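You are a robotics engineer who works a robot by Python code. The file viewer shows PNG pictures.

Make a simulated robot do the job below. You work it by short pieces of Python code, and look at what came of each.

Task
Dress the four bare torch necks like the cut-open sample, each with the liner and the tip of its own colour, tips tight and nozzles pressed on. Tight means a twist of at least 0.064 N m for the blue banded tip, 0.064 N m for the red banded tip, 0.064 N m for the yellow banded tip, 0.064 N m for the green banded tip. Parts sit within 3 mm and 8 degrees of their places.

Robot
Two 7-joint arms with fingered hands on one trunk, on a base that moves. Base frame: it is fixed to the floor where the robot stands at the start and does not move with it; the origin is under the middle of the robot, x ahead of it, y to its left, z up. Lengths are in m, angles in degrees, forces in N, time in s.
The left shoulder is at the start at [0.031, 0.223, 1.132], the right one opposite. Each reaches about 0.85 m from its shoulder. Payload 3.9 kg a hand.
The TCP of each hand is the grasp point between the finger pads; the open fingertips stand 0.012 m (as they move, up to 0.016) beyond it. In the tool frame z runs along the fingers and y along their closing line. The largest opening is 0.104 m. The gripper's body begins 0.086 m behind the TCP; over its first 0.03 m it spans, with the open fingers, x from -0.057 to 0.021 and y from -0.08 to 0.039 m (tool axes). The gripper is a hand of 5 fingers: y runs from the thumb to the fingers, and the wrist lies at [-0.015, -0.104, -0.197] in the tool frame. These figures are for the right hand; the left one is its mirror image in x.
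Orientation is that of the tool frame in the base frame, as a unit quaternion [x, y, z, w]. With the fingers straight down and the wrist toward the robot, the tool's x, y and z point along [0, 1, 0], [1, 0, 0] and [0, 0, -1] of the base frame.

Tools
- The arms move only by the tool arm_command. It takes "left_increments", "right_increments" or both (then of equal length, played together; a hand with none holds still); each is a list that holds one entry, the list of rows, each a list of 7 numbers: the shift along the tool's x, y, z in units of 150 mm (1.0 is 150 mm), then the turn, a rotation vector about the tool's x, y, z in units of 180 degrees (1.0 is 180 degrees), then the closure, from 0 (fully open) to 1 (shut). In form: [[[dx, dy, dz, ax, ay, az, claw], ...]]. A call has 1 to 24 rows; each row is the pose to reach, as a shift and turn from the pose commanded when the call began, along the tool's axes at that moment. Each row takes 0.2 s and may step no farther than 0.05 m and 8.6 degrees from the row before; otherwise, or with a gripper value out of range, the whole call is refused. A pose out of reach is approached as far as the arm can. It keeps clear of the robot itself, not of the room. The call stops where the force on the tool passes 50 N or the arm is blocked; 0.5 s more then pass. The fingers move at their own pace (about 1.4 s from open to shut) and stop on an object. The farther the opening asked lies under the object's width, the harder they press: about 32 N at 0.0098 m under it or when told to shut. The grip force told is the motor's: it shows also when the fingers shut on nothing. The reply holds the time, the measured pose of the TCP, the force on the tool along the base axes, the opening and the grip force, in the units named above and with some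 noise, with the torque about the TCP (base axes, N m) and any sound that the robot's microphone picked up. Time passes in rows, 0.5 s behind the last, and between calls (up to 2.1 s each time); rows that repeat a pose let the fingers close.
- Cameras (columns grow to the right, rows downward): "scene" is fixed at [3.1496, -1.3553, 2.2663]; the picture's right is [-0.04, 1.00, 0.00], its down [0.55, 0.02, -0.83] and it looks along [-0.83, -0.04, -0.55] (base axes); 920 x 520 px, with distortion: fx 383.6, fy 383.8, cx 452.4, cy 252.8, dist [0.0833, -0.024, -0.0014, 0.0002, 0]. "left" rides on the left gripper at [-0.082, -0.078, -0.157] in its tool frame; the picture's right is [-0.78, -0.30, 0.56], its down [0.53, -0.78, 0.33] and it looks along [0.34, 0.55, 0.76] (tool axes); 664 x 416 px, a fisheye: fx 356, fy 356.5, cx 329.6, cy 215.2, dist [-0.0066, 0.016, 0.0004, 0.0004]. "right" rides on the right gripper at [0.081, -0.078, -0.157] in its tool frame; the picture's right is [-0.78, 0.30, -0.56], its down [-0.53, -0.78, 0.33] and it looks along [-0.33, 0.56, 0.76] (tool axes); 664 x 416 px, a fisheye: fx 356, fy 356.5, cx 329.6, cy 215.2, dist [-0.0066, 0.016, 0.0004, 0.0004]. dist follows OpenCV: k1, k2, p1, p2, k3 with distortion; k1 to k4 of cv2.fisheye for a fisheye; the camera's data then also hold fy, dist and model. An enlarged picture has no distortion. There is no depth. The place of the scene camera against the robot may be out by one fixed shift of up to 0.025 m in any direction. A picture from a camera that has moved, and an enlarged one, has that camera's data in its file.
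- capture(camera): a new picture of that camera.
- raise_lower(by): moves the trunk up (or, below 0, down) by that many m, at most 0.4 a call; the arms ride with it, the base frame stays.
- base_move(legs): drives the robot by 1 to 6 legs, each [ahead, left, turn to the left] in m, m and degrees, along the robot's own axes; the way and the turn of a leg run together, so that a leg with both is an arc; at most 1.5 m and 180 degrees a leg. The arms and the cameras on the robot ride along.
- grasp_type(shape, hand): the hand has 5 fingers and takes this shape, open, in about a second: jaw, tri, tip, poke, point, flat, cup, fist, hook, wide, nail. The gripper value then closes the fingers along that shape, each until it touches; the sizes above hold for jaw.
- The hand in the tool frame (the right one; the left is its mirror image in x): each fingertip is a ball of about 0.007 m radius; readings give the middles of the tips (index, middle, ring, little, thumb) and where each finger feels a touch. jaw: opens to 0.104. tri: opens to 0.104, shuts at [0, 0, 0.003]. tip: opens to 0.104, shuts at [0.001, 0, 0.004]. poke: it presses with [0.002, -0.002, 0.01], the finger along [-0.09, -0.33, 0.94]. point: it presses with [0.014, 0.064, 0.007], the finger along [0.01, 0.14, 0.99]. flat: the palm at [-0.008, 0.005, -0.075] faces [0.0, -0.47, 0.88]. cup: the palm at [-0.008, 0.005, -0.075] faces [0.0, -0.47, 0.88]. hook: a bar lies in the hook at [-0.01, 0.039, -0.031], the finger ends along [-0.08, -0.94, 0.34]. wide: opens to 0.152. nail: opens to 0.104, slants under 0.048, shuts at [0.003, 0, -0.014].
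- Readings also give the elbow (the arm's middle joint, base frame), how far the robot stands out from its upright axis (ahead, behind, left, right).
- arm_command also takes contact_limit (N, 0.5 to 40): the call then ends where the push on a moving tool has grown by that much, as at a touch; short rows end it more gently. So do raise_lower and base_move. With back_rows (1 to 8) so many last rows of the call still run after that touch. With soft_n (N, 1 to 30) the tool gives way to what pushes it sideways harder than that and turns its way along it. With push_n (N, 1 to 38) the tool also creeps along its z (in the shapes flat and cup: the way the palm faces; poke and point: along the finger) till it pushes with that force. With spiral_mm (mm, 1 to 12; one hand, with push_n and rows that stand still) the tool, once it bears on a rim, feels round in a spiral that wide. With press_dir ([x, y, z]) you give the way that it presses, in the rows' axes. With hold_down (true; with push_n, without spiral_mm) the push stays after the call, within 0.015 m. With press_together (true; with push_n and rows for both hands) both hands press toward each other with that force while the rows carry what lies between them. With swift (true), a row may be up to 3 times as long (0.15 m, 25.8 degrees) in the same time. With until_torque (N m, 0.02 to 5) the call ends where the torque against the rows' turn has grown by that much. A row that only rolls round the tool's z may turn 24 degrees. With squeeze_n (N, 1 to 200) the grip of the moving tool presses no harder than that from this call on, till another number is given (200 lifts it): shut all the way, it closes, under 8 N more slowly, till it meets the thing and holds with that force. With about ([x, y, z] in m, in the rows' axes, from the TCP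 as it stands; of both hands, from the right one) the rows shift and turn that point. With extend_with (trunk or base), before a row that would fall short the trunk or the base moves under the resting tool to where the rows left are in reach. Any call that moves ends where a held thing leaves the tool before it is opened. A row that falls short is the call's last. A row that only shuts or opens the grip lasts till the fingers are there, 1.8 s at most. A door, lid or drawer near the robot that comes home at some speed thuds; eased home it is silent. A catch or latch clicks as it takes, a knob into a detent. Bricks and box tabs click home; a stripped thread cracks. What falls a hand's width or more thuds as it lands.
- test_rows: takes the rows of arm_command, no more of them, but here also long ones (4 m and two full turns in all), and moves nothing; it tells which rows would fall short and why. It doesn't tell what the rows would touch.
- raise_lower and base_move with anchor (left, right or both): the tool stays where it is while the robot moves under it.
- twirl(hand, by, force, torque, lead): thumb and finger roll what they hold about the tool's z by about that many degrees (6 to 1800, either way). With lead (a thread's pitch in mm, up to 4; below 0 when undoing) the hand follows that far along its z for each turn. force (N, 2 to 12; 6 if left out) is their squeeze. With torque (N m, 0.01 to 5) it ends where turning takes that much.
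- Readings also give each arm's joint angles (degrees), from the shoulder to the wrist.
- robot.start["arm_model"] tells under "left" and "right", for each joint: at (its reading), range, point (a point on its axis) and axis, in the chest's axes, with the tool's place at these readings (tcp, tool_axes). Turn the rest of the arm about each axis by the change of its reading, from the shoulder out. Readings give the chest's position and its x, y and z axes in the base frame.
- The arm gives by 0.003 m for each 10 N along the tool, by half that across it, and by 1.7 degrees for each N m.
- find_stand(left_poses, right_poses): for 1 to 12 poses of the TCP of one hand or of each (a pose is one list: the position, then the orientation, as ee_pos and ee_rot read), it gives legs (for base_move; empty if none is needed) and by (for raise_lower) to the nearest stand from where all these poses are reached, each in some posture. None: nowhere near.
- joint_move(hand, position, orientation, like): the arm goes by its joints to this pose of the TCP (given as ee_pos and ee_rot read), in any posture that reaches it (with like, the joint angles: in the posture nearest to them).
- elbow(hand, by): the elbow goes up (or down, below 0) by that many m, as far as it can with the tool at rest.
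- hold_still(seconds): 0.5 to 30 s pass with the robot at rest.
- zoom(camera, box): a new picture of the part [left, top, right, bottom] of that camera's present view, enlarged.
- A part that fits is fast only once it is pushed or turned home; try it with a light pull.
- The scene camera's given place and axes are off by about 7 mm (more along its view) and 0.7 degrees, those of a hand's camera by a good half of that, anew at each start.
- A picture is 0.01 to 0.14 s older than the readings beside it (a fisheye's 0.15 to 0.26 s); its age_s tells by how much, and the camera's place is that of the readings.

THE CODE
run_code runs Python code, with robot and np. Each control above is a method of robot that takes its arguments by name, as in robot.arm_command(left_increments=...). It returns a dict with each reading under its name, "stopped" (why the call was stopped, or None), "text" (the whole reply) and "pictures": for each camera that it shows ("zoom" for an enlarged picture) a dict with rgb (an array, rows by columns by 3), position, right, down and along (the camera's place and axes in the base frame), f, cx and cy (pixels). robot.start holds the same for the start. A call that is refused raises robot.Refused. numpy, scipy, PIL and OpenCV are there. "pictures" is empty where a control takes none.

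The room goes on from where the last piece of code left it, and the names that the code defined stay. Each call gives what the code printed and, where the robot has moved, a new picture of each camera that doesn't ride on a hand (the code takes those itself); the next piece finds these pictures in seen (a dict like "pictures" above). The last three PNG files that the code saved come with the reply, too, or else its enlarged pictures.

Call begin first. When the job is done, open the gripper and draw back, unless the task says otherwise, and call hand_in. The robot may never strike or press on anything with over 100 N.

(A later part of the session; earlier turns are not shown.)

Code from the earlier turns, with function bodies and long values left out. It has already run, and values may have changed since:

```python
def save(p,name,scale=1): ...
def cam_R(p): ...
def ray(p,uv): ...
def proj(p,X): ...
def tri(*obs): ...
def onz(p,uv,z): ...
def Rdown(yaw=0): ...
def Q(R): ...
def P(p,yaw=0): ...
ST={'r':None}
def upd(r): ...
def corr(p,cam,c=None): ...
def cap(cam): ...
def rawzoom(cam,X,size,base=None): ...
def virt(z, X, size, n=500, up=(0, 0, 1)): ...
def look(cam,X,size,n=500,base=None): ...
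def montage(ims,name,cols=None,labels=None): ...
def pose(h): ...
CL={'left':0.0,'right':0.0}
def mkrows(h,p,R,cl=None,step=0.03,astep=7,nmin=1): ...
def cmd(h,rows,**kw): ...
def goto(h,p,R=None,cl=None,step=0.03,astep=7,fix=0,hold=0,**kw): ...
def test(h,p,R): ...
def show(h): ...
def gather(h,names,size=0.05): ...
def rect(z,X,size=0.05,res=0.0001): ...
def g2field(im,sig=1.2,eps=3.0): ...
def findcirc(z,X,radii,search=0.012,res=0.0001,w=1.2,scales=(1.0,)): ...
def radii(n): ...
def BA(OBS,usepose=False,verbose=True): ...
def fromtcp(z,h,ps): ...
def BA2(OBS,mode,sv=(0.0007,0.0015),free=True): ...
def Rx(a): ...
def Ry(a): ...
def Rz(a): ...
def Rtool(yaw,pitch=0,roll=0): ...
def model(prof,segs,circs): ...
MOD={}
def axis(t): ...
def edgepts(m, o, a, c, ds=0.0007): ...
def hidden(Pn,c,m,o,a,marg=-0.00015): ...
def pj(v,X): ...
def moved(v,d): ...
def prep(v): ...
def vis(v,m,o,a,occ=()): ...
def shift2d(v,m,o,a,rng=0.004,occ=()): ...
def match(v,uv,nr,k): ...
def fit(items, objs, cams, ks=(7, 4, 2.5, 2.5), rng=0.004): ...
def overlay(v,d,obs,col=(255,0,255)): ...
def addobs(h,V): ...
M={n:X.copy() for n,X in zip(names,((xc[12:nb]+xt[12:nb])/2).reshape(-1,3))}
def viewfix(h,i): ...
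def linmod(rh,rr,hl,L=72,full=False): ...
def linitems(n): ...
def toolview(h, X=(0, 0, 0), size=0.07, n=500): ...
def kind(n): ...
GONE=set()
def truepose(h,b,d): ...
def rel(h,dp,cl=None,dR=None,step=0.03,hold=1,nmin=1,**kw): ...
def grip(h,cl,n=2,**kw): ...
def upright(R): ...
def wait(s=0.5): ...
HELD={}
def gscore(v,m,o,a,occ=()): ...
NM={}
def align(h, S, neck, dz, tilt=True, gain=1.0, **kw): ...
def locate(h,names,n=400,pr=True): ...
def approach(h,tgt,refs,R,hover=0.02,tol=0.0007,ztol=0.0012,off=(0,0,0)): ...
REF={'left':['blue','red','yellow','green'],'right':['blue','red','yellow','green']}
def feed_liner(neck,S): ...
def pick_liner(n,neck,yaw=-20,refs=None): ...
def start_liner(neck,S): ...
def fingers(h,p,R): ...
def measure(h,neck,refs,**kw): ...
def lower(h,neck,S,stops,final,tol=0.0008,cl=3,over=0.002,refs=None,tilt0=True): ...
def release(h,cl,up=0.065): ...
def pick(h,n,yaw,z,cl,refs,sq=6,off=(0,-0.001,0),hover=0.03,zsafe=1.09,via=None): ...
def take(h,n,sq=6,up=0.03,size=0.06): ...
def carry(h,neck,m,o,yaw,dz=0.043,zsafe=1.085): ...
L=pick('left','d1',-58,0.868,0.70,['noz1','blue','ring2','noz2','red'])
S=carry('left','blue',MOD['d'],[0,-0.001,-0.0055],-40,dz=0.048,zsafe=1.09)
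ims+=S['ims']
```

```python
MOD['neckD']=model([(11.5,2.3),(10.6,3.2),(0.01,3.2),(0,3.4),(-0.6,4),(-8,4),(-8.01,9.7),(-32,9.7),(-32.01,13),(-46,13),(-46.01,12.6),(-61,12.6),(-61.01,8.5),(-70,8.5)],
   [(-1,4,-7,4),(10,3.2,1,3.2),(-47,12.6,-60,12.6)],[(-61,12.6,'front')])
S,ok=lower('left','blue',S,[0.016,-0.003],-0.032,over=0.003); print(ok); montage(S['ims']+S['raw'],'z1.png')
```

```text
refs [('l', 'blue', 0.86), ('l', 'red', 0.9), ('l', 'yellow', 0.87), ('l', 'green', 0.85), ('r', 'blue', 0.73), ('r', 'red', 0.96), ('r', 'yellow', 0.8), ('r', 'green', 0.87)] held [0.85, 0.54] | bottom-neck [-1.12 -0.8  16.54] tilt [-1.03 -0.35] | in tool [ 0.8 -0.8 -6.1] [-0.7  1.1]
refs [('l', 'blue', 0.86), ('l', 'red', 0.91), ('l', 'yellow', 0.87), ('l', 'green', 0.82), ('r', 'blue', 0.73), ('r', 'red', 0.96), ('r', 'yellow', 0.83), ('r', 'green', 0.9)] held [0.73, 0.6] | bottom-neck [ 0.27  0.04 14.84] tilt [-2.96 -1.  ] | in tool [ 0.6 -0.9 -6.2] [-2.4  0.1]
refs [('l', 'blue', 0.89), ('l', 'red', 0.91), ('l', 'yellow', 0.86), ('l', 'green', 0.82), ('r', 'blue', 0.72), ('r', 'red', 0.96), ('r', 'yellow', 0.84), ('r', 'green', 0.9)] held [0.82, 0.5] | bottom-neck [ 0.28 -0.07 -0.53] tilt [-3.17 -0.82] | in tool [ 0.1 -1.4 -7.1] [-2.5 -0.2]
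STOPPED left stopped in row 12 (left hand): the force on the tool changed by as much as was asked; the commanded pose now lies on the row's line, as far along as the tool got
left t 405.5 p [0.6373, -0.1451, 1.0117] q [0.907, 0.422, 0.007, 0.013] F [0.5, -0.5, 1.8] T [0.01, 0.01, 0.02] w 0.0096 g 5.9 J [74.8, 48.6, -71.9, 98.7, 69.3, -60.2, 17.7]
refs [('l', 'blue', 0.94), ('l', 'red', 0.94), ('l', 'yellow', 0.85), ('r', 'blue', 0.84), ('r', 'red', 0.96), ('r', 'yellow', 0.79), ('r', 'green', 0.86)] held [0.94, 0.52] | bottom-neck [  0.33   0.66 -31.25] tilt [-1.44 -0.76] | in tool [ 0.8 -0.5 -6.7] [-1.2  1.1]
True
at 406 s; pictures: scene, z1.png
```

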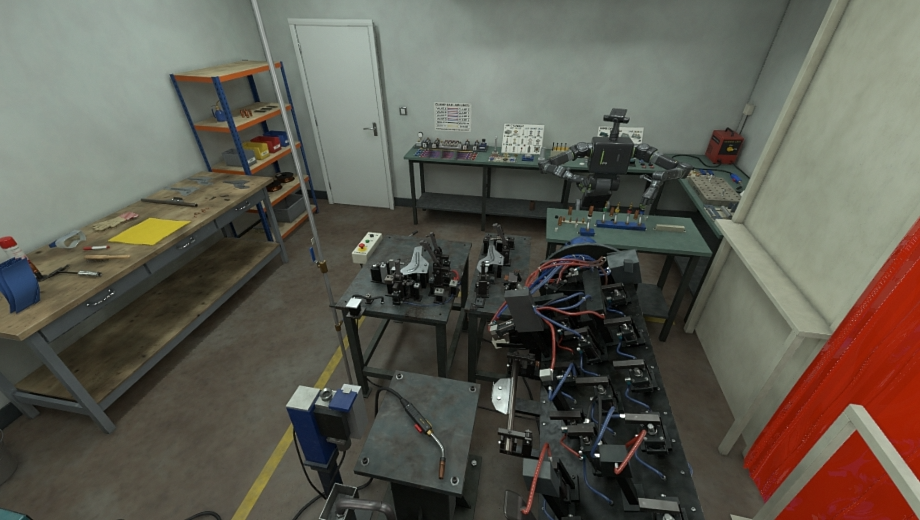

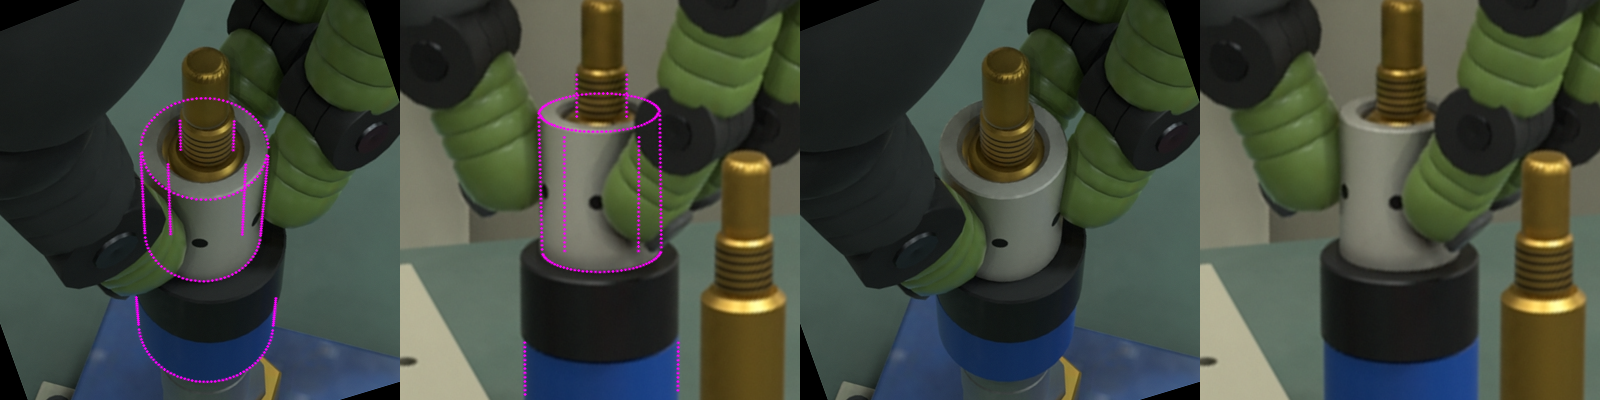

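```python
release('left',0.68,up=0.05); NM['blue']=MOD['neckD']
ims=[look('right',M['blue']-[0,0,0.025],0.09,400)]
L=pick('left','d2',-35,0.868,0.70,['noz1','blue','ring2','noz2','red'])
ims+=[take('left','d2')]
S=carry('left','red',MOD['d'],[0,-0.001,-0.0055],-40,dz=0.048,zsafe=1.09); ims+=S['ims'][1:]
if max(S['q'])>0.6 and np.hypot(*S['a'][:2])<0.1:
    S,ok=lower('left','red',S,[0.016,-0.003],-0.032,over=0.003); print(ok); ims+=S['ims']
    if ok:
        release('left',0.68,up=0.05); NM['red']=MOD['neckD']; ims.append(look('right',M['red']-[0,0,0.025],0.09,400))
montage(ims,'z1.png',3)
```

```text
locate left [('d2', 0.78), ('noz1', 0.52), ('blue', 0.71), ('ring2', 0.99), ('noz2', 0.65)] d [ 0.   0.1 -1.7] true [ 0.5243 -0.0508  0.8979] ax [-0.16 -0.06]
locate left [('d2', 0.75), ('noz1', 0.69), ('blue', 0.6)] d [ 0.7 -0.8 -1.9] true [ 0.5303 -0.0494  0.8708] ax [0.09 0.06]
locate left [('d2', 0.7), ('noz1', 0.67), ('blue', 0.64)] d [ 0.9 -0.5 -0.6] true [ 0.5286 -0.0501  0.8694] ax [0.15 0.11]
locate left [('d2', 0.72), ('noz1', 0.66), ('blue', 0.66)] d [-0.5  0.2 -1.7] true [ 0.5278 -0.0512  0.8681] ax [0.16 0.1 ]
approach err [ 0.21  0.47 -0.11]
left t 419.3 p [0.5272, -0.0505, 0.8679] q [0.887, 0.461, -0.001, 0.0] F [0.4, 0.2, -0.3] T [-0.04, 0.0, 0.04] w 0.0314 g 0.0 J [55.3, 68.9, -79.6, 116.1, 49.4, -41.9, 31.9]
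[[-0.0061, 0.007, 0.0042], [0.0053, 0.008, 0.0054], None, None, [-0.0006, -0.0089, 0.0021]] 4.4 0.0096 [-0.12, 0.05, 0.12]
[[-0.005, 0.0073, 0.0041], [0.0046, 0.0079, 0.0052], None, None, [-0.0006, -0.0091, 0.0034]]
left t 428.5 p [0.627, -0.2197, 1.0724] q [0.905, 0.426, 0.0, -0.001] F [-0.15, 0.46, -0.39] T [0.01, 0.0, 0.0] w 0.0097 g 5.1 J [82.4, 37.0, -70.8, 96.5, 68.9, -71.4, 26.4]
refs [('l', 'red', 0.87), ('l', 'blue', 0.83), ('l', 'yellow', 0.82), ('l', 'green', 0.84), ('r', 'red', 0.97), ('r', 'blue', 0.84), ('r', 'yellow', 0.84), ('r', 'green', 0.9)] held [0.88, 0.68] | bottom-neck [ 3.01  4.4  29.14] tilt [ 2.44 -1.2 ] | in tool [ 1.2  0.4 -5.9] [0.7 2.6]
refs [('l', 'red', 0.91), ('l', 'blue', 0.89), ('l', 'yellow', 0.83), ('l', 'green', 0.85), ('r', 'red', 0.96), ('r', 'blue', 0.82), ('r', 'yellow', 0.83), ('r', 'green', 0.89)] held [0.85, 0.68] | bottom-neck [ 0.04  1.73 18.24] tilt [-0.7  -0.45] | in tool [ 1.   0.1 -6.1] [-0.   1.6]
refs [('l', 'red', 0.9), ('l', 'blue', 0.9), ('l', 'yellow', 0.86), ('l', 'green', 0.85), ('r', 'red', 0.97), ('r', 'blue', 0.8), ('r', 'yellow', 0.83), ('r', 'green', 0.88)] held [0.75, 0.66] | bottom-neck [-0.09 -0.09 14.84] tilt [-1.95 -1.32] | in tool [ 0.6  0.1 -6.1] [-1.4  1.7]
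refs [('l', 'red', 0.96), ('l', 'blue', 0.9), ('l', 'yellow', 0.88), ('l', 'green', 0.85), ('r', 'red', 0.97), ('r', 'blue', 0.82), ('r', 'yellow', 0.82), ('r', 'green', 0.88)] held [0.9, 0.73] | bottom-neck [ 0.32 -0.77 -3.36] tilt [-1.49  0.94] | in tool [ 1.4 -0.5 -6.6] [0.6 0.6]
refs [('l', 'red', 0.93), ('l', 'blue', 0.91), ('l', 'yellow', 0.85), ('l', 'green', 0.86), ('r', 'red', 0.93), ('r', 'blue', 0.82), ('r', 'yellow', 0.85), ('r', 'green', 0.9)] held [0.83, 0.79] | bottom-neck [ 0.36 -0.85 -3.63] tilt [-1.45  0.95] | in tool [ 1.7 -0.3 -6. ] [0.7 0.6]
refs [('l', 'red', 0.96), ('l', 'blue', 0.9), ('l', 'yellow', 0.87), ('l', 'green', 0.85), ('r', 'red', 0.93), ('r', 'blue', 0.82), ('r', 'yellow', 0.84), ('r', 'green', 0.89)] held [0.77, 0.76] | bottom-neck [-0.72 -0.04 -3.84] tilt [-1.24  0.82] | in tool [ 1.6 -0.3 -6.1] [0.7 0.8]
STOPPED left stopped in row 12 (left hand): the force on the tool changed by as much as was asked; the commanded pose now lies on the row's line, as far along as the tool got
left t 435.3 p [0.624, -0.2239, 1.0119] q [0.906, 0.423, 0.015, 0.015] F [-0.8, -0.2, 1.1] T [-0.03, -0.01, 0.0] w 0.0086 g 5.0 J [75.8, 38.4, -73.9, 99.5, 60.7, -63.6, 29.1]
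refs [('l', 'red', 0.99), ('l', 'blue', 0.95), ('l', 'yellow', 0.86), ('l', 'green', 0.82), ('r', 'red', 0.97), ('r', 'blue', 0.87), ('r', 'yellow', 0.86), ('r', 'green', 0.91)] held [0.95, 0.75] | bottom-neck [  0.44  -0.43 -31.27] tilt [-1.32 -0.15] | in tool [ 0.9 -0.  -6.6] [-0.1  1.4]
True
at 440 s; pictures: scene, z1.png
```

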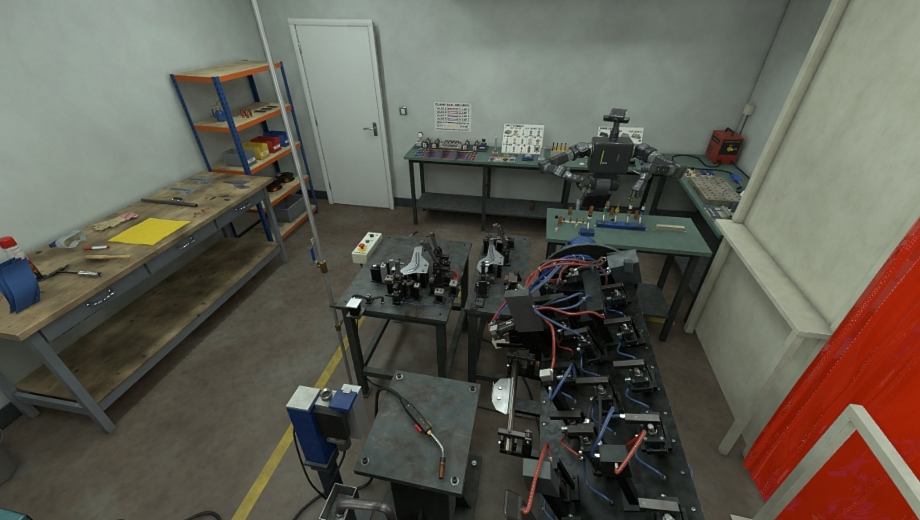

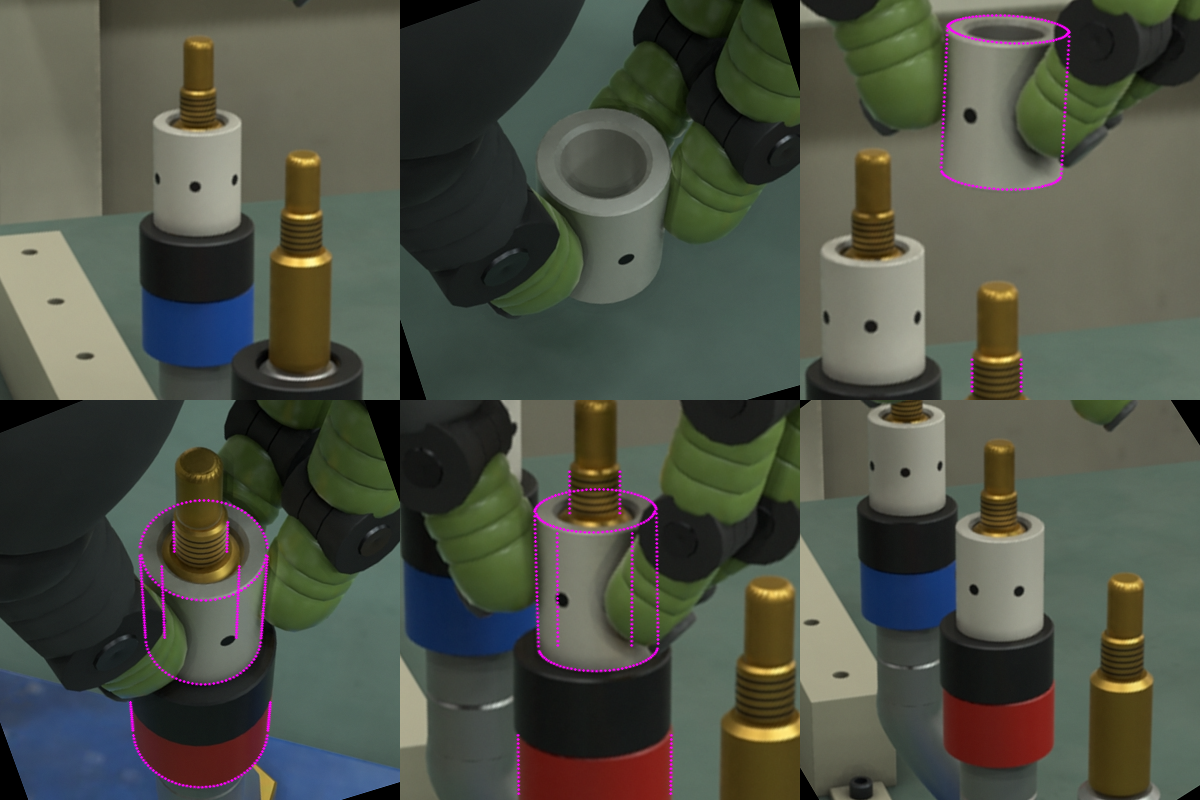

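```python
p,R=pose('left'); goto('left',[p[0],p[1],1.11],R,cl=0.8)
OBL=(np.array([0.645,0.0,1.10]),Rtool(-65,35))
print(test('left',*OBL).split('\n')[0]); goto('left',*OBL); show('left')
goto('right',(0.52,-0.62,1.12),Rdown(0)); show('right')
r=upd(robot.grasp_type(shape='tri',hand='right')); CL['right']=0
L=pick('right','ring4',-15,0.8628,0.64,['tipR','tipG','noz3','noz4','d4'])
print(ST['r']['right_fingertips'])
montage([L['ims'][0],look('right',M['ring4'],0.09,400),look('scene',M['ring4']+[0,0,0.04],0.25,400)],'z1.png')
```

```text
every row is in reach
left t 443.5 p [0.6428, -0.0002, 1.1021] q [0.931, 0.205, 0.067, 0.294] F [-0.3, 0.1, -0.3] T [0.01, 0.04, 0.01] w 0.0195 g 0.0 J [51.8, 67.0, -40.4, 83.5, 133.6, -55.9, -63.0]
right t 446.7 p [0.5194, -0.6212, 1.1203] q [0.708, 0.707, 0.001, 0.001] F [0.1, 1.0, -0.8] T [0.01, -0.01, -0.01] w 0.027 g 0.0 J [82.1, 66.8, -62.7, 109.0, 72.8, -78.2, 33.0]
locate right [('ring4', 0.78), ('tipR', 0.37), ('tipG', 0.34), ('noz3', 0.62), ('noz4', 0.55), ('d4', 0.76)] d [-0.7  0.7 -3.6] true [ 0.4953 -0.6868  0.8924] ax [ 0.28 -0.17]
locate right [('ring4', 0.73), ('tipR', 0.36), ('tipG', 0.24), ('noz3', 0.95), ('noz4', 0.59), ('d4', 0.76)] d [-0.3  1.1  0.2] true [ 0.4929 -0.6865  0.8689] ax [ 0.29 -0.01]
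locate right [('ring4', 0.83), ('tipR', 0.42), ('tipG', 0.31), ('noz3', 0.76), ('noz4', 0.58), ('d4', 0.73)] d [-2.1  0.8  0.6] true [ 0.4947 -0.6864  0.8637] ax [ 0.22 -0.2 ]
approach err [-0.26  0.16 -0.87]
right t 457.0 p [0.4961, -0.687, 0.8642] q [0.791, 0.611, 0.0, -0.001] F [1.0, -0.1, 0.4] T [0.01, 0.02, 0.02] w 0.0373 g 0.0 J [55.4, 71.0, -78.3, 103.5, 41.1, -46.9, 58.3]
[[0.0091, 0.0249, 0.0042], [-0.0086, 0.026, 0.0037], [-0.0235, -0.0073, -0.054], [-0.0359, -0.0084, -0.0616], [-0.0001, -0.0271, 0.0036]]
at 457 s; pictures: scene, z1.png
```

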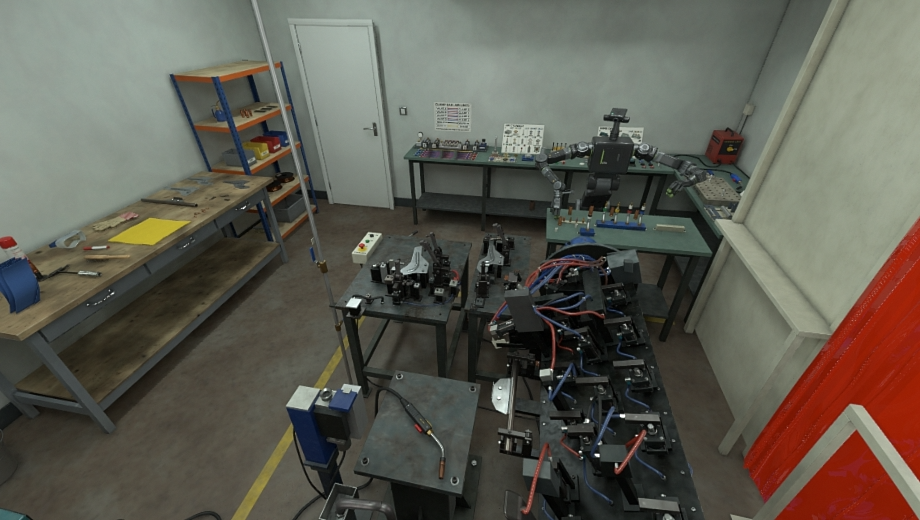

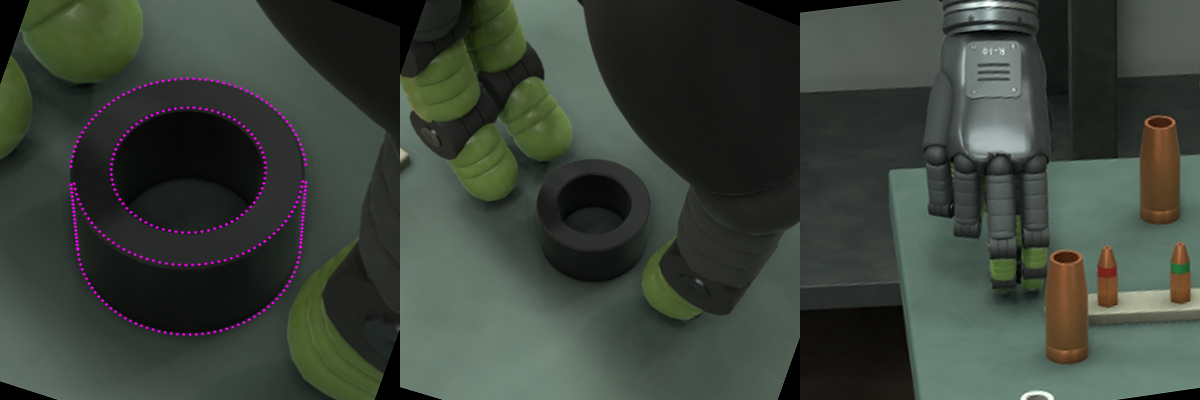

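```python
ims=[take('right','ring4')]
S=carry('right','green',MOD['ring'],[0,-0.001,-0.0005],25,zsafe=1.095); ims+=S['ims']
if min(S['q'])>0.4 and np.hypot(*S['a'][:2])<0.1:
    S,ok=lower('right','green',S,[0.016,-0.005,-0.027],-0.046); print(ok); ims+=S['ims']
    if ok:
        release('right',0.62); NM['green']=MOD['neckR']; ims.append(look('left',M['green']-[0,0,0.025],0.09,400))
montage(ims,'z1.png',3)
```

```text
[[0.0048, 0.0119, 0.0038], [-0.0052, 0.0099, 0.0046], None, None, [0.0012, -0.0138, 0.003]] 4.6 0.0184 [-0.16, -0.01, 0.08]
[[0.0067, 0.0123, 0.0036], [-0.0069, 0.0102, 0.0036], None, None, [0.0017, -0.0132, 0.0027]]
right t 468.0 p [0.598, -0.3819, 1.0685] q [0.537, 0.844, 0.0, 0.004] F [-0.09, 0.04, 0.08] T [0.02, 0.0, 0.02] w 0.0202 g 6.1 J [79.2, 32.5, -69.0, 97.3, 63.8, -73.1, 29.5]
refs [('r', 'green', 0.8), ('r', 'blue', 0.92), ('r', 'red', 0.89), ('r', 'yellow', 0.8), ('l', 'green', 0.83), ('l', 'blue', 0.87), ('l', 'red', 0.94), ('l', 'yellow', 0.86)] held [0.92, 0.64] | bottom-neck [ 0.44 -0.99 29.07] tilt [-0.43  0.36] | in tool [ 0.8 -0.9 -1.4] [0.3 0.1]
refs [('r', 'green', 0.77), ('r', 'blue', 0.95), ('r', 'red', 0.93), ('r', 'yellow', 0.82), ('l', 'green', 0.83), ('l', 'blue', 0.87), ('l', 'red', 0.95), ('l', 'yellow', 0.85)] held [0.86, 0.62] | bottom-neck [-1.05 -0.25 17.37] tilt [-0.3   0.25] | in tool [ 0.8 -1.  -1.7] [0.1 0.3]
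refs [('r', 'green', 0.82), ('r', 'blue', 0.83), ('r', 'red', 0.95), ('r', 'yellow', 0.87), ('l', 'green', 0.83), ('l', 'blue', 0.86), ('l', 'red', 0.94), ('l', 'yellow', 0.84)] held [0.84, 0.55] | bottom-neck [ 0.44  0.39 -5.33] tilt [-0.44  0.69] | in tool [ 0.8 -0.9 -1.5] [0.6 0.4]
refs [('r', 'green', 0.9), ('r', 'red', 0.94), ('r', 'yellow', 0.86), ('l', 'green', 0.81), ('l', 'blue', 0.87), ('l', 'red', 0.97), ('l', 'yellow', 0.85)] held [0.76, 0.51] | bottom-neck [  0.11  -0.18 -26.63] tilt [-2.56 -0.29] | in tool [ 0.2 -1.  -0.2] [ 0.6 -2.1]
STOPPED right stopped in row 9 (right hand): the force on the tool changed by as much as was asked; the commanded pose now lies on the row's line, as far along as the tool got
right t 474.1 p [0.5965, -0.3808, 0.9932] q [0.537, 0.844, 0.0, 0.004] F [0.3, -1.3, 1.2] T [0.0, 0.01, 0.0] w 0.0189 g 5.7 J [72.5, 33.1, -73.1, 97.1, 57.3, -65.7, 30.7]
refs [('r', 'green', 0.89), ('r', 'red', 0.95), ('r', 'yellow', 0.88), ('l', 'green', 0.94), ('l', 'blue', 0.87), ('l', 'red', 0.94), ('l', 'yellow', 0.82)] held [0.76, 0.75] | bottom-neck [ -0.03   0.37 -45.38] tilt [-0.04  1.25] | in tool [ 0.9 -1.  -1.4] [0.9 0.9]
True
at 479 s; pictures: scene, z1.png
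```

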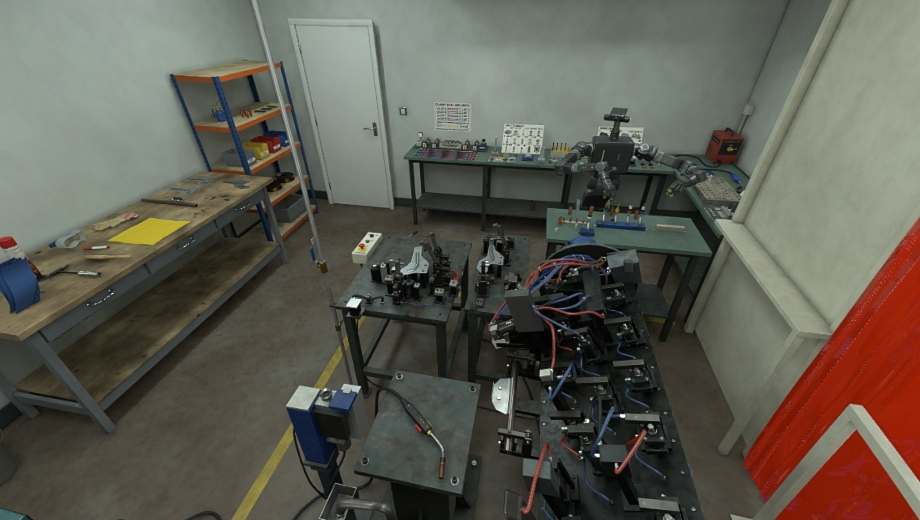

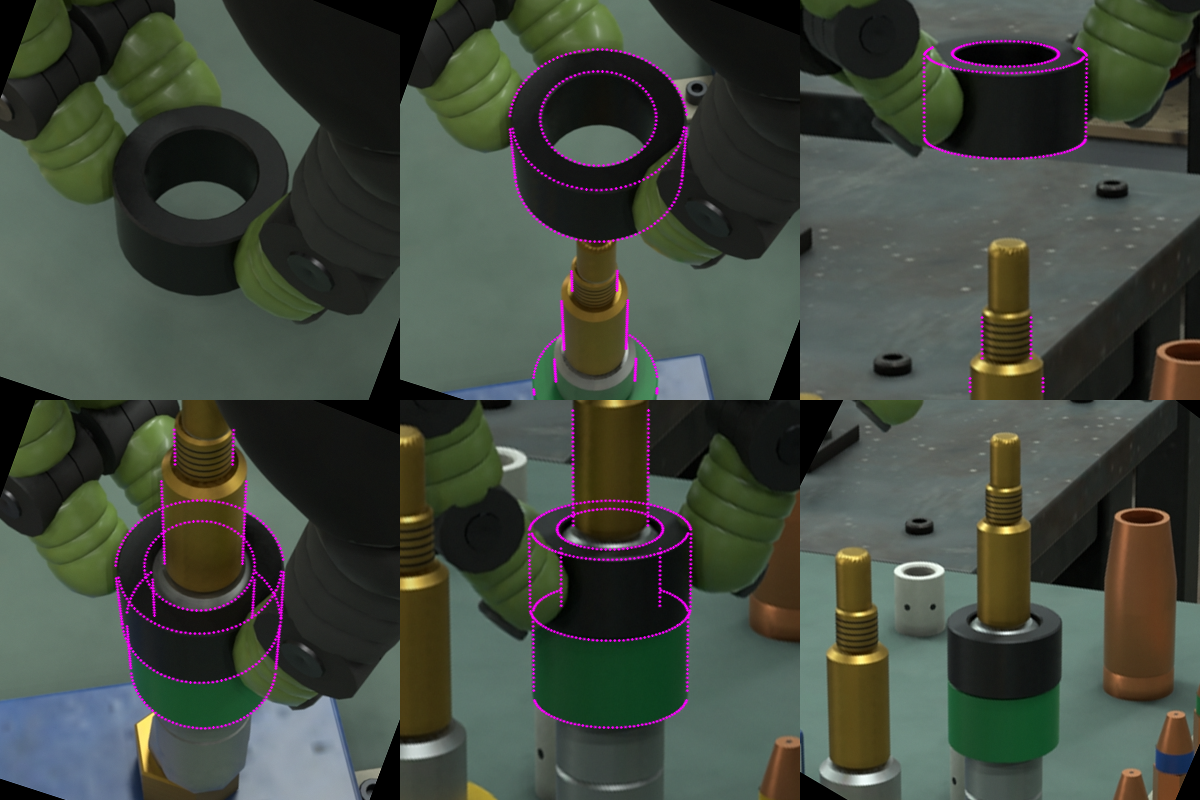

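```python
R_=Rdown(-10); u=R_[:,1]; tg=np.array([M['ring2'][0],M['ring2'][1],0.863])
p,R=pose('right'); goto('right',[p[0],p[1],1.08],R,cl=0.66)
goto('right',[*(tg-0.022*u)[:2],1.08],R_,hold=1)
L=locate('right',['yellow','ring2','red','green','noz2'])
e=np.array([*(tg-0.022*u)[:2],0.99])-L['p']; r=rel('right',e,step=0.01,contact_limit=3)
L=locate('right',['ring2','red','noz2','noz1'])
ims=[look('left',[0.56,-0.29,0.99],0.24,600)]
e=np.array([*(tg-0.022*u)[:2],0.90])-L['p']; r=rel('right',e,step=0.01,contact_limit=3); show('right')
L=locate('right',['ring2','red','noz2','noz1'])
ims+=[look('left',[0.56,-0.29,0.95],0.24,600)]
montage(ims,'z1.png')
```

```text
locate right [('yellow', 0.87), ('ring2', 0.93), ('red', 0.79), ('green', 0.73), ('noz2', 0.33)] d [ 0.3  0.4 -0.7] true [ 0.526  -0.2876  1.0834] ax [0.38 0.27]
locate right [('ring2', 0.92), ('red', 0.87), ('noz2', 0.48), ('noz1', 0.53)] d [-0.7  1.1 -0.2] true [ 0.5255 -0.286   0.9884] ax [0.3  0.16]
right t 489.7 p [0.5267, -0.2887, 0.9015] q [0.766, 0.643, 0.002, 0.0] F [0.6, -0.2, 0.3] T [0.01, -0.05, -0.01] w 0.0344 g 0.1 J [68.8, 16.4, -90.8, 103.4, 30.9, -88.3, 91.1]
locate right [('ring2', 0.86), ('noz2', 0.57), ('noz1', 0.55)] d [0.5 0.5 2.5] true [ 0.5258 -0.2886  0.9042] ax [0.28 0.28]
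at 490 s; pictures: scene, z1.png
```

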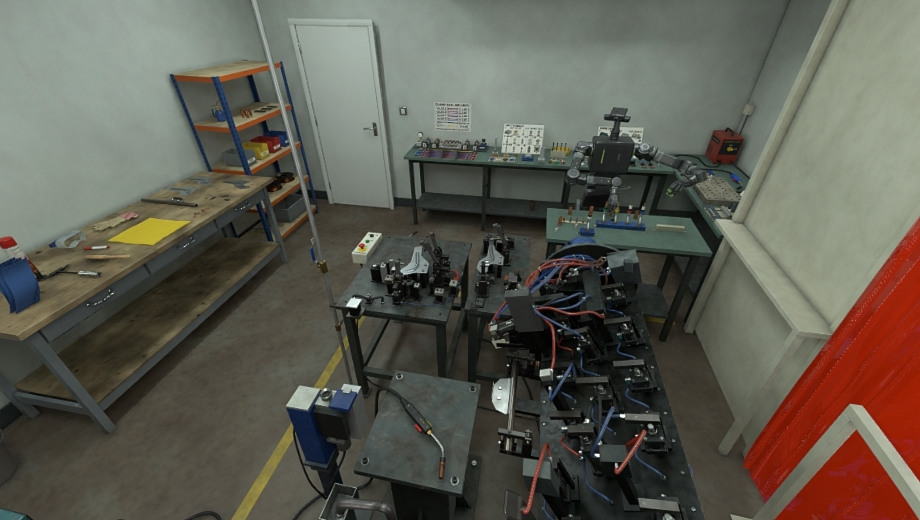

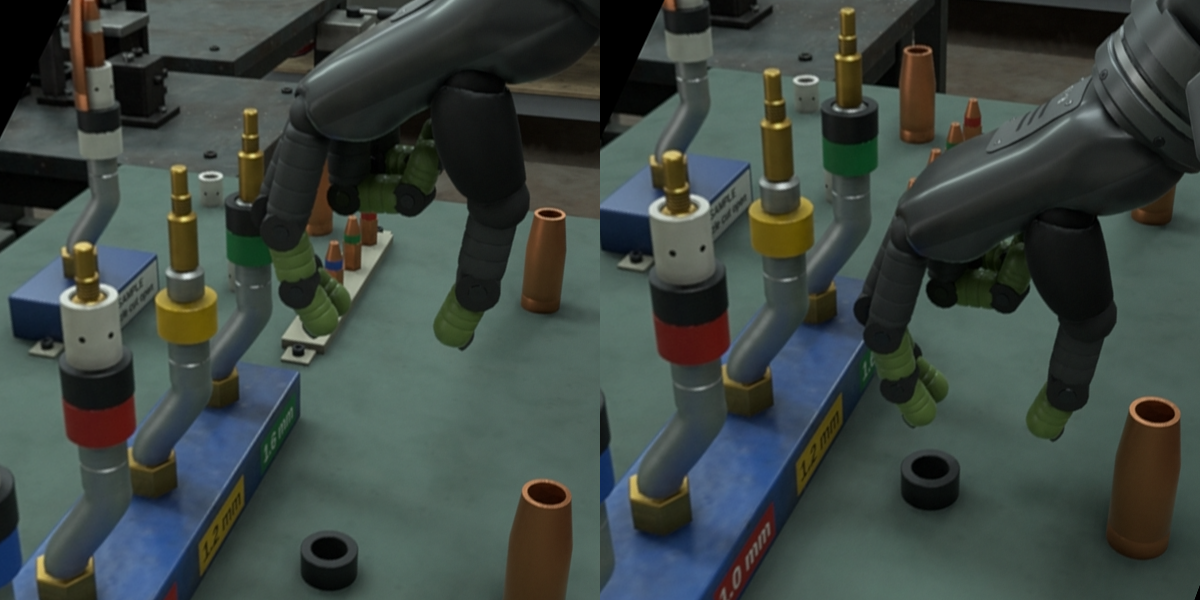

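```python
refs=['ring2','noz2','noz1']
r=rel('right',(0.005*u[0],0.005*u[1],0.883-L['p'][2]),step=0.006,contact_limit=3); L=locate('right',refs)
T=tg-L['R']@np.array([0,-0.001,0]); e=T-L['p']
r=rel('right',(e[0],e[1],-0.001),step=0.005,contact_limit=3); assert not r['stopped']; L=locate('right',refs)
ims=[look('left',[0.56,-0.29,0.92],0.18,400)]
e=T-L['p']; r=rel('right',(e[0],e[1],e[2]+0.003),step=0.005,contact_limit=3); L=locate('right',refs)
for i in range(3):
    e=T-L['p']
    if np.hypot(*e[:2])<0.0013 and abs(e[2])<0.001: break
    r=rel('right',e*0.8,contact_limit=3); L=locate('right',refs)
print((T-L['p'])*1000)
ims+=[look('left',[0.56,-0.29,0.90],0.18,400),L['ims'][0]]
montage(ims,'z1.png')
```

```text
locate right [('ring2', 0.73), ('noz2', 0.85)] d [-0.5 -0.5 -1. ] true [ 0.5292 -0.29    0.8794] ax [0.5 0.1]
locate right [('ring2', 0.87)] d [-2.8  1.4 -0.4] true [ 0.5454 -0.2898  0.8791] ax [0.25 0.18]
STOPPED right stopped in row 4 (right hand): the force on the tool changed by as much as was asked; the commanded pose now lies on the row's line, as far along as the tool got
locate right [('ring2', 0.83)] d [ 0.4  0.9 -0.5] true [ 0.5509 -0.2914  0.8678] ax [0.36 0.14]
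STOPPED right stopped in row 2 (right hand): the force on the tool changed by as much as was asked; the commanded pose now lies on the row's line, as far along as the tool got
locate right [('ring2', 0.87)] d [-0.8  0.9  0. ] true [ 0.5498 -0.2916  0.8663] ax [0.6  0.02]
locate right [('ring2', 0.87)] d [-0.9 -0.5 -0.1] true [ 0.5499 -0.2915  0.8663] ax [ 0.82 -0.05]
locate right [('ring2', 0.87)] d [0.8 0.2 2.1] true [ 0.5489 -0.2905  0.8643] ax [0.76 0.08]
[-0.302  -0.3668 -1.3197]
at 496 s; pictures: scene, z1.png
```

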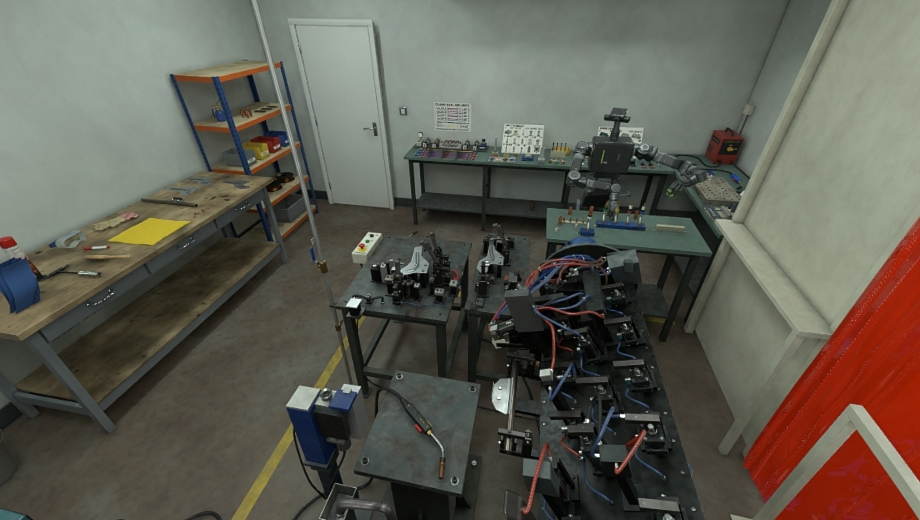

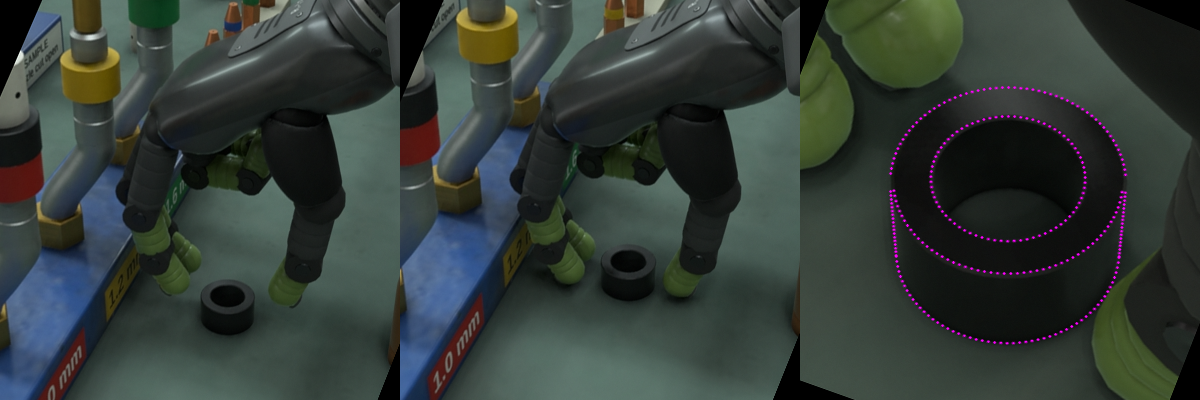

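```python
r=wait(1); show('right'); print(r.get('right_touch'))
r=grip('right',1.0,3,squeeze_n=6); print(r.get('right_touch'),r['right_finger_force'],r['right_width'],r['right_mean force'])
ims=[look('left',M['ring2'],0.07,400)]
r=rel('right',(0,0,0.012),step=0.004); GONE.add('ring2'); print(r.get('right_touch'))
r=rel('right',(-0.02*u[0],-0.02*u[1],0.01),step=0.005); show('right')
p,R=pose('right'); ims+=[look('left',p,0.07,400),look('right',p,0.06,400)]
montage(ims,'z1.png')
```

```text
right t 497.2 p [0.5494, -0.2892, 0.8622] q [0.766, 0.643, 0.005, 0.004] F [-2.12, 0.05, 3.11] T [-0.06, -0.13, 0.0] w 0.0368 g 0.1 J [66.6, 15.0, -92.8, 95.6, 28.0, -81.8, 90.0]
[None, [-0.008, 0.0521, -0.017], None, None, None]
[[0.0054, 0.0114, 0.0036], [-0.0054, 0.01, 0.0034], None, None, [0.0016, -0.0175, 0.0057]] 6.0 0.018 [-0.68, 0.15, 3.39]
[[0.0061, 0.0113, 0.0033], [-0.0062, 0.0101, 0.003], None, None, [0.0008, -0.0144, 0.0037]]
right t 501.4 p [0.5302, -0.2873, 0.882] q [0.766, 0.643, 0.003, 0.003] F [-0.1, 0.1, 0.6] T [0.0, 0.01, -0.03] w 0.0181 g 6.0 J [67.2, 15.7, -91.6, 101.1, 28.8, -86.5, 91.1]
at 501 s; pictures: scene, z1.png
```

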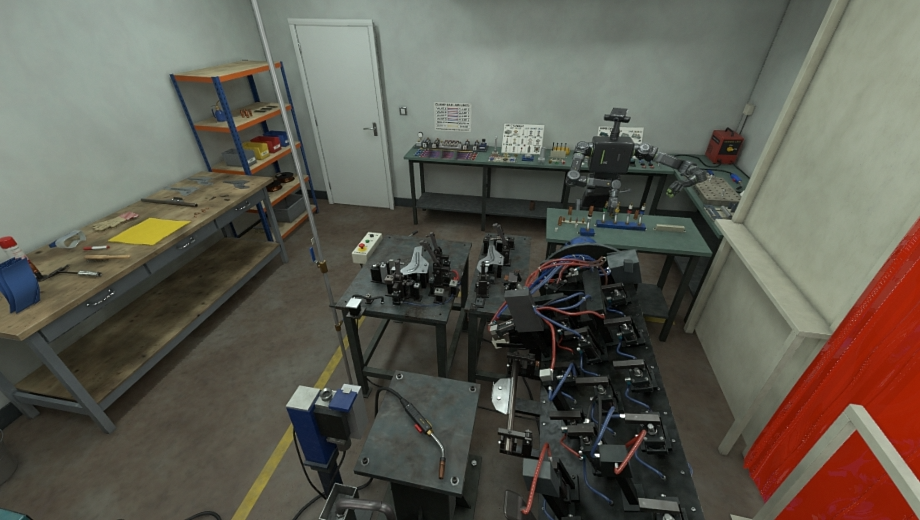

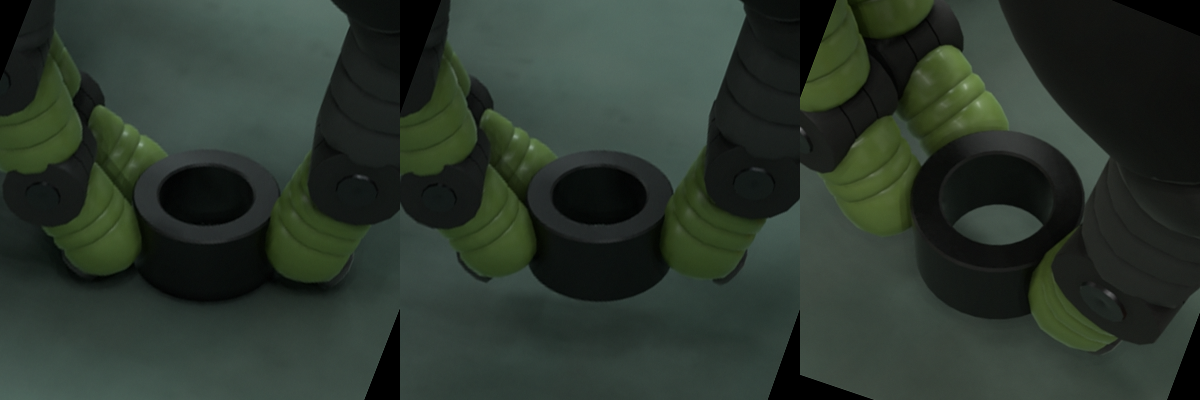

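```python
r=rel('right',(0,0,0.10),step=0.012,contact_limit=4); assert not r['stopped']
S=carry('right','yellow',MOD['ring'],[0,-0.001,-0.0015],25,zsafe=1.085); ims=S['ims']
if min(S['q'])>0.4 and np.hypot(*S['a'][:2])<0.1:
    S,ok=lower('right','yellow',S,[0.016,-0.005,-0.027],-0.046); print(ok); ims=ims[:1]+S['ims']
    if ok:
        release('right',0.62); NM['yellow']=MOD['neckR']; ims.append(look('left',M['yellow']-[0,0,0.025],0.09,400))
montage(ims,'z1.png')
```

```text
right t 510.0 p [0.6097, -0.3037, 1.0677] q [0.539, 0.842, 0.0, -0.002] F [0.14, 0.05, -0.24] T [-0.02, -0.03, 0.0] w 0.0191 g 5.3 J [82.4, 20.8, -72.6, 90.8, 61.3, -73.8, 35.8]
refs [('r', 'yellow', 0.77), ('r', 'blue', 0.93), ('r', 'red', 0.84), ('r', 'green', 0.9), ('l', 'yellow', 0.85), ('l', 'blue', 0.87), ('l', 'red', 0.93), ('l', 'green', 0.94)] held [0.73, 0.7] | bottom-neck [-1.22 -2.16 29.55] tilt [ 0.51 -2.59] | in tool [-0.6 -1.4 -1.6] [-2.2 -0.7]
refs [('r', 'yellow', 0.82), ('r', 'blue', 0.9), ('r', 'red', 0.88), ('r', 'green', 0.88), ('l', 'yellow', 0.85), ('l', 'blue', 0.86), ('l', 'red', 0.95), ('l', 'green', 0.92)] held [0.62, 0.47] | bottom-neck [ 1.66 -1.75 16.96] tilt [-2.4   0.92] | in tool [-1.2 -1.2  0.1] [-0.1 -2.2]
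refs [('r', 'yellow', 0.82), ('r', 'blue', 0.92), ('r', 'red', 0.85), ('r', 'green', 0.88), ('l', 'yellow', 0.83), ('l', 'blue', 0.85), ('l', 'red', 0.95), ('l', 'green', 0.94)] held [0.76, 0.54] | bottom-neck [-0.28  0.71 15.49] tilt [-1.81  0.9 ] | in tool [-1.  -1.5 -0.8] [-0.6 -1.5]
refs [('r', 'yellow', 0.83), ('r', 'blue', 0.94), ('r', 'red', 0.88), ('r', 'green', 0.88), ('l', 'yellow', 0.82), ('l', 'blue', 0.86), ('l', 'red', 0.97), ('l', 'green', 0.97)] held [0.79, 0.61] | bottom-neck [-0.85  0.38 -4.31] tilt [-1.44  1.22] | in tool [-0.7 -1.7 -1.2] [-0.5 -1.1]
refs [('r', 'yellow', 0.91), ('r', 'blue', 0.96), ('r', 'red', 0.84), ('r', 'green', 0.91), ('l', 'yellow', 0.79), ('l', 'blue', 0.85), ('l', 'red', 0.92), ('l', 'green', 1.0)] held [0.79, 0.57] | bottom-neck [  0.43  -0.2  -27.06] tilt [-2.41  1.09] | in tool [-1.  -1.5 -0.5] [-0.1 -2. ]
STOPPED right stopped in row 8 (right hand): the force on the tool changed by as much as was asked; the commanded pose now lies on the row's line, as far along as the tool got
right t 516.3 p [0.6113, -0.2998, 0.9917] q [0.539, 0.842, -0.012, 0.015] F [0.5, -0.4, -0.1] T [0.03, -0.01, 0.01] w 0.018 g 5.0 J [76.3, 20.1, -77.9, 90.2, 53.1, -68.3, 37.9]
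refs [('r', 'yellow', 0.84), ('r', 'blue', 0.96), ('r', 'red', 0.86), ('r', 'green', 0.85), ('l', 'yellow', 0.94), ('l', 'blue', 0.87), ('l', 'red', 0.94), ('l', 'green', 0.68)] held [0.9, 0.75] | bottom-neck [  0.3    0.17 -45.48] tilt [-0.14  0.44] | in tool [-0.7 -1.4 -1.8] [-1.7 -0.3]
True
at 521 s; pictures: scene, z1.png
```

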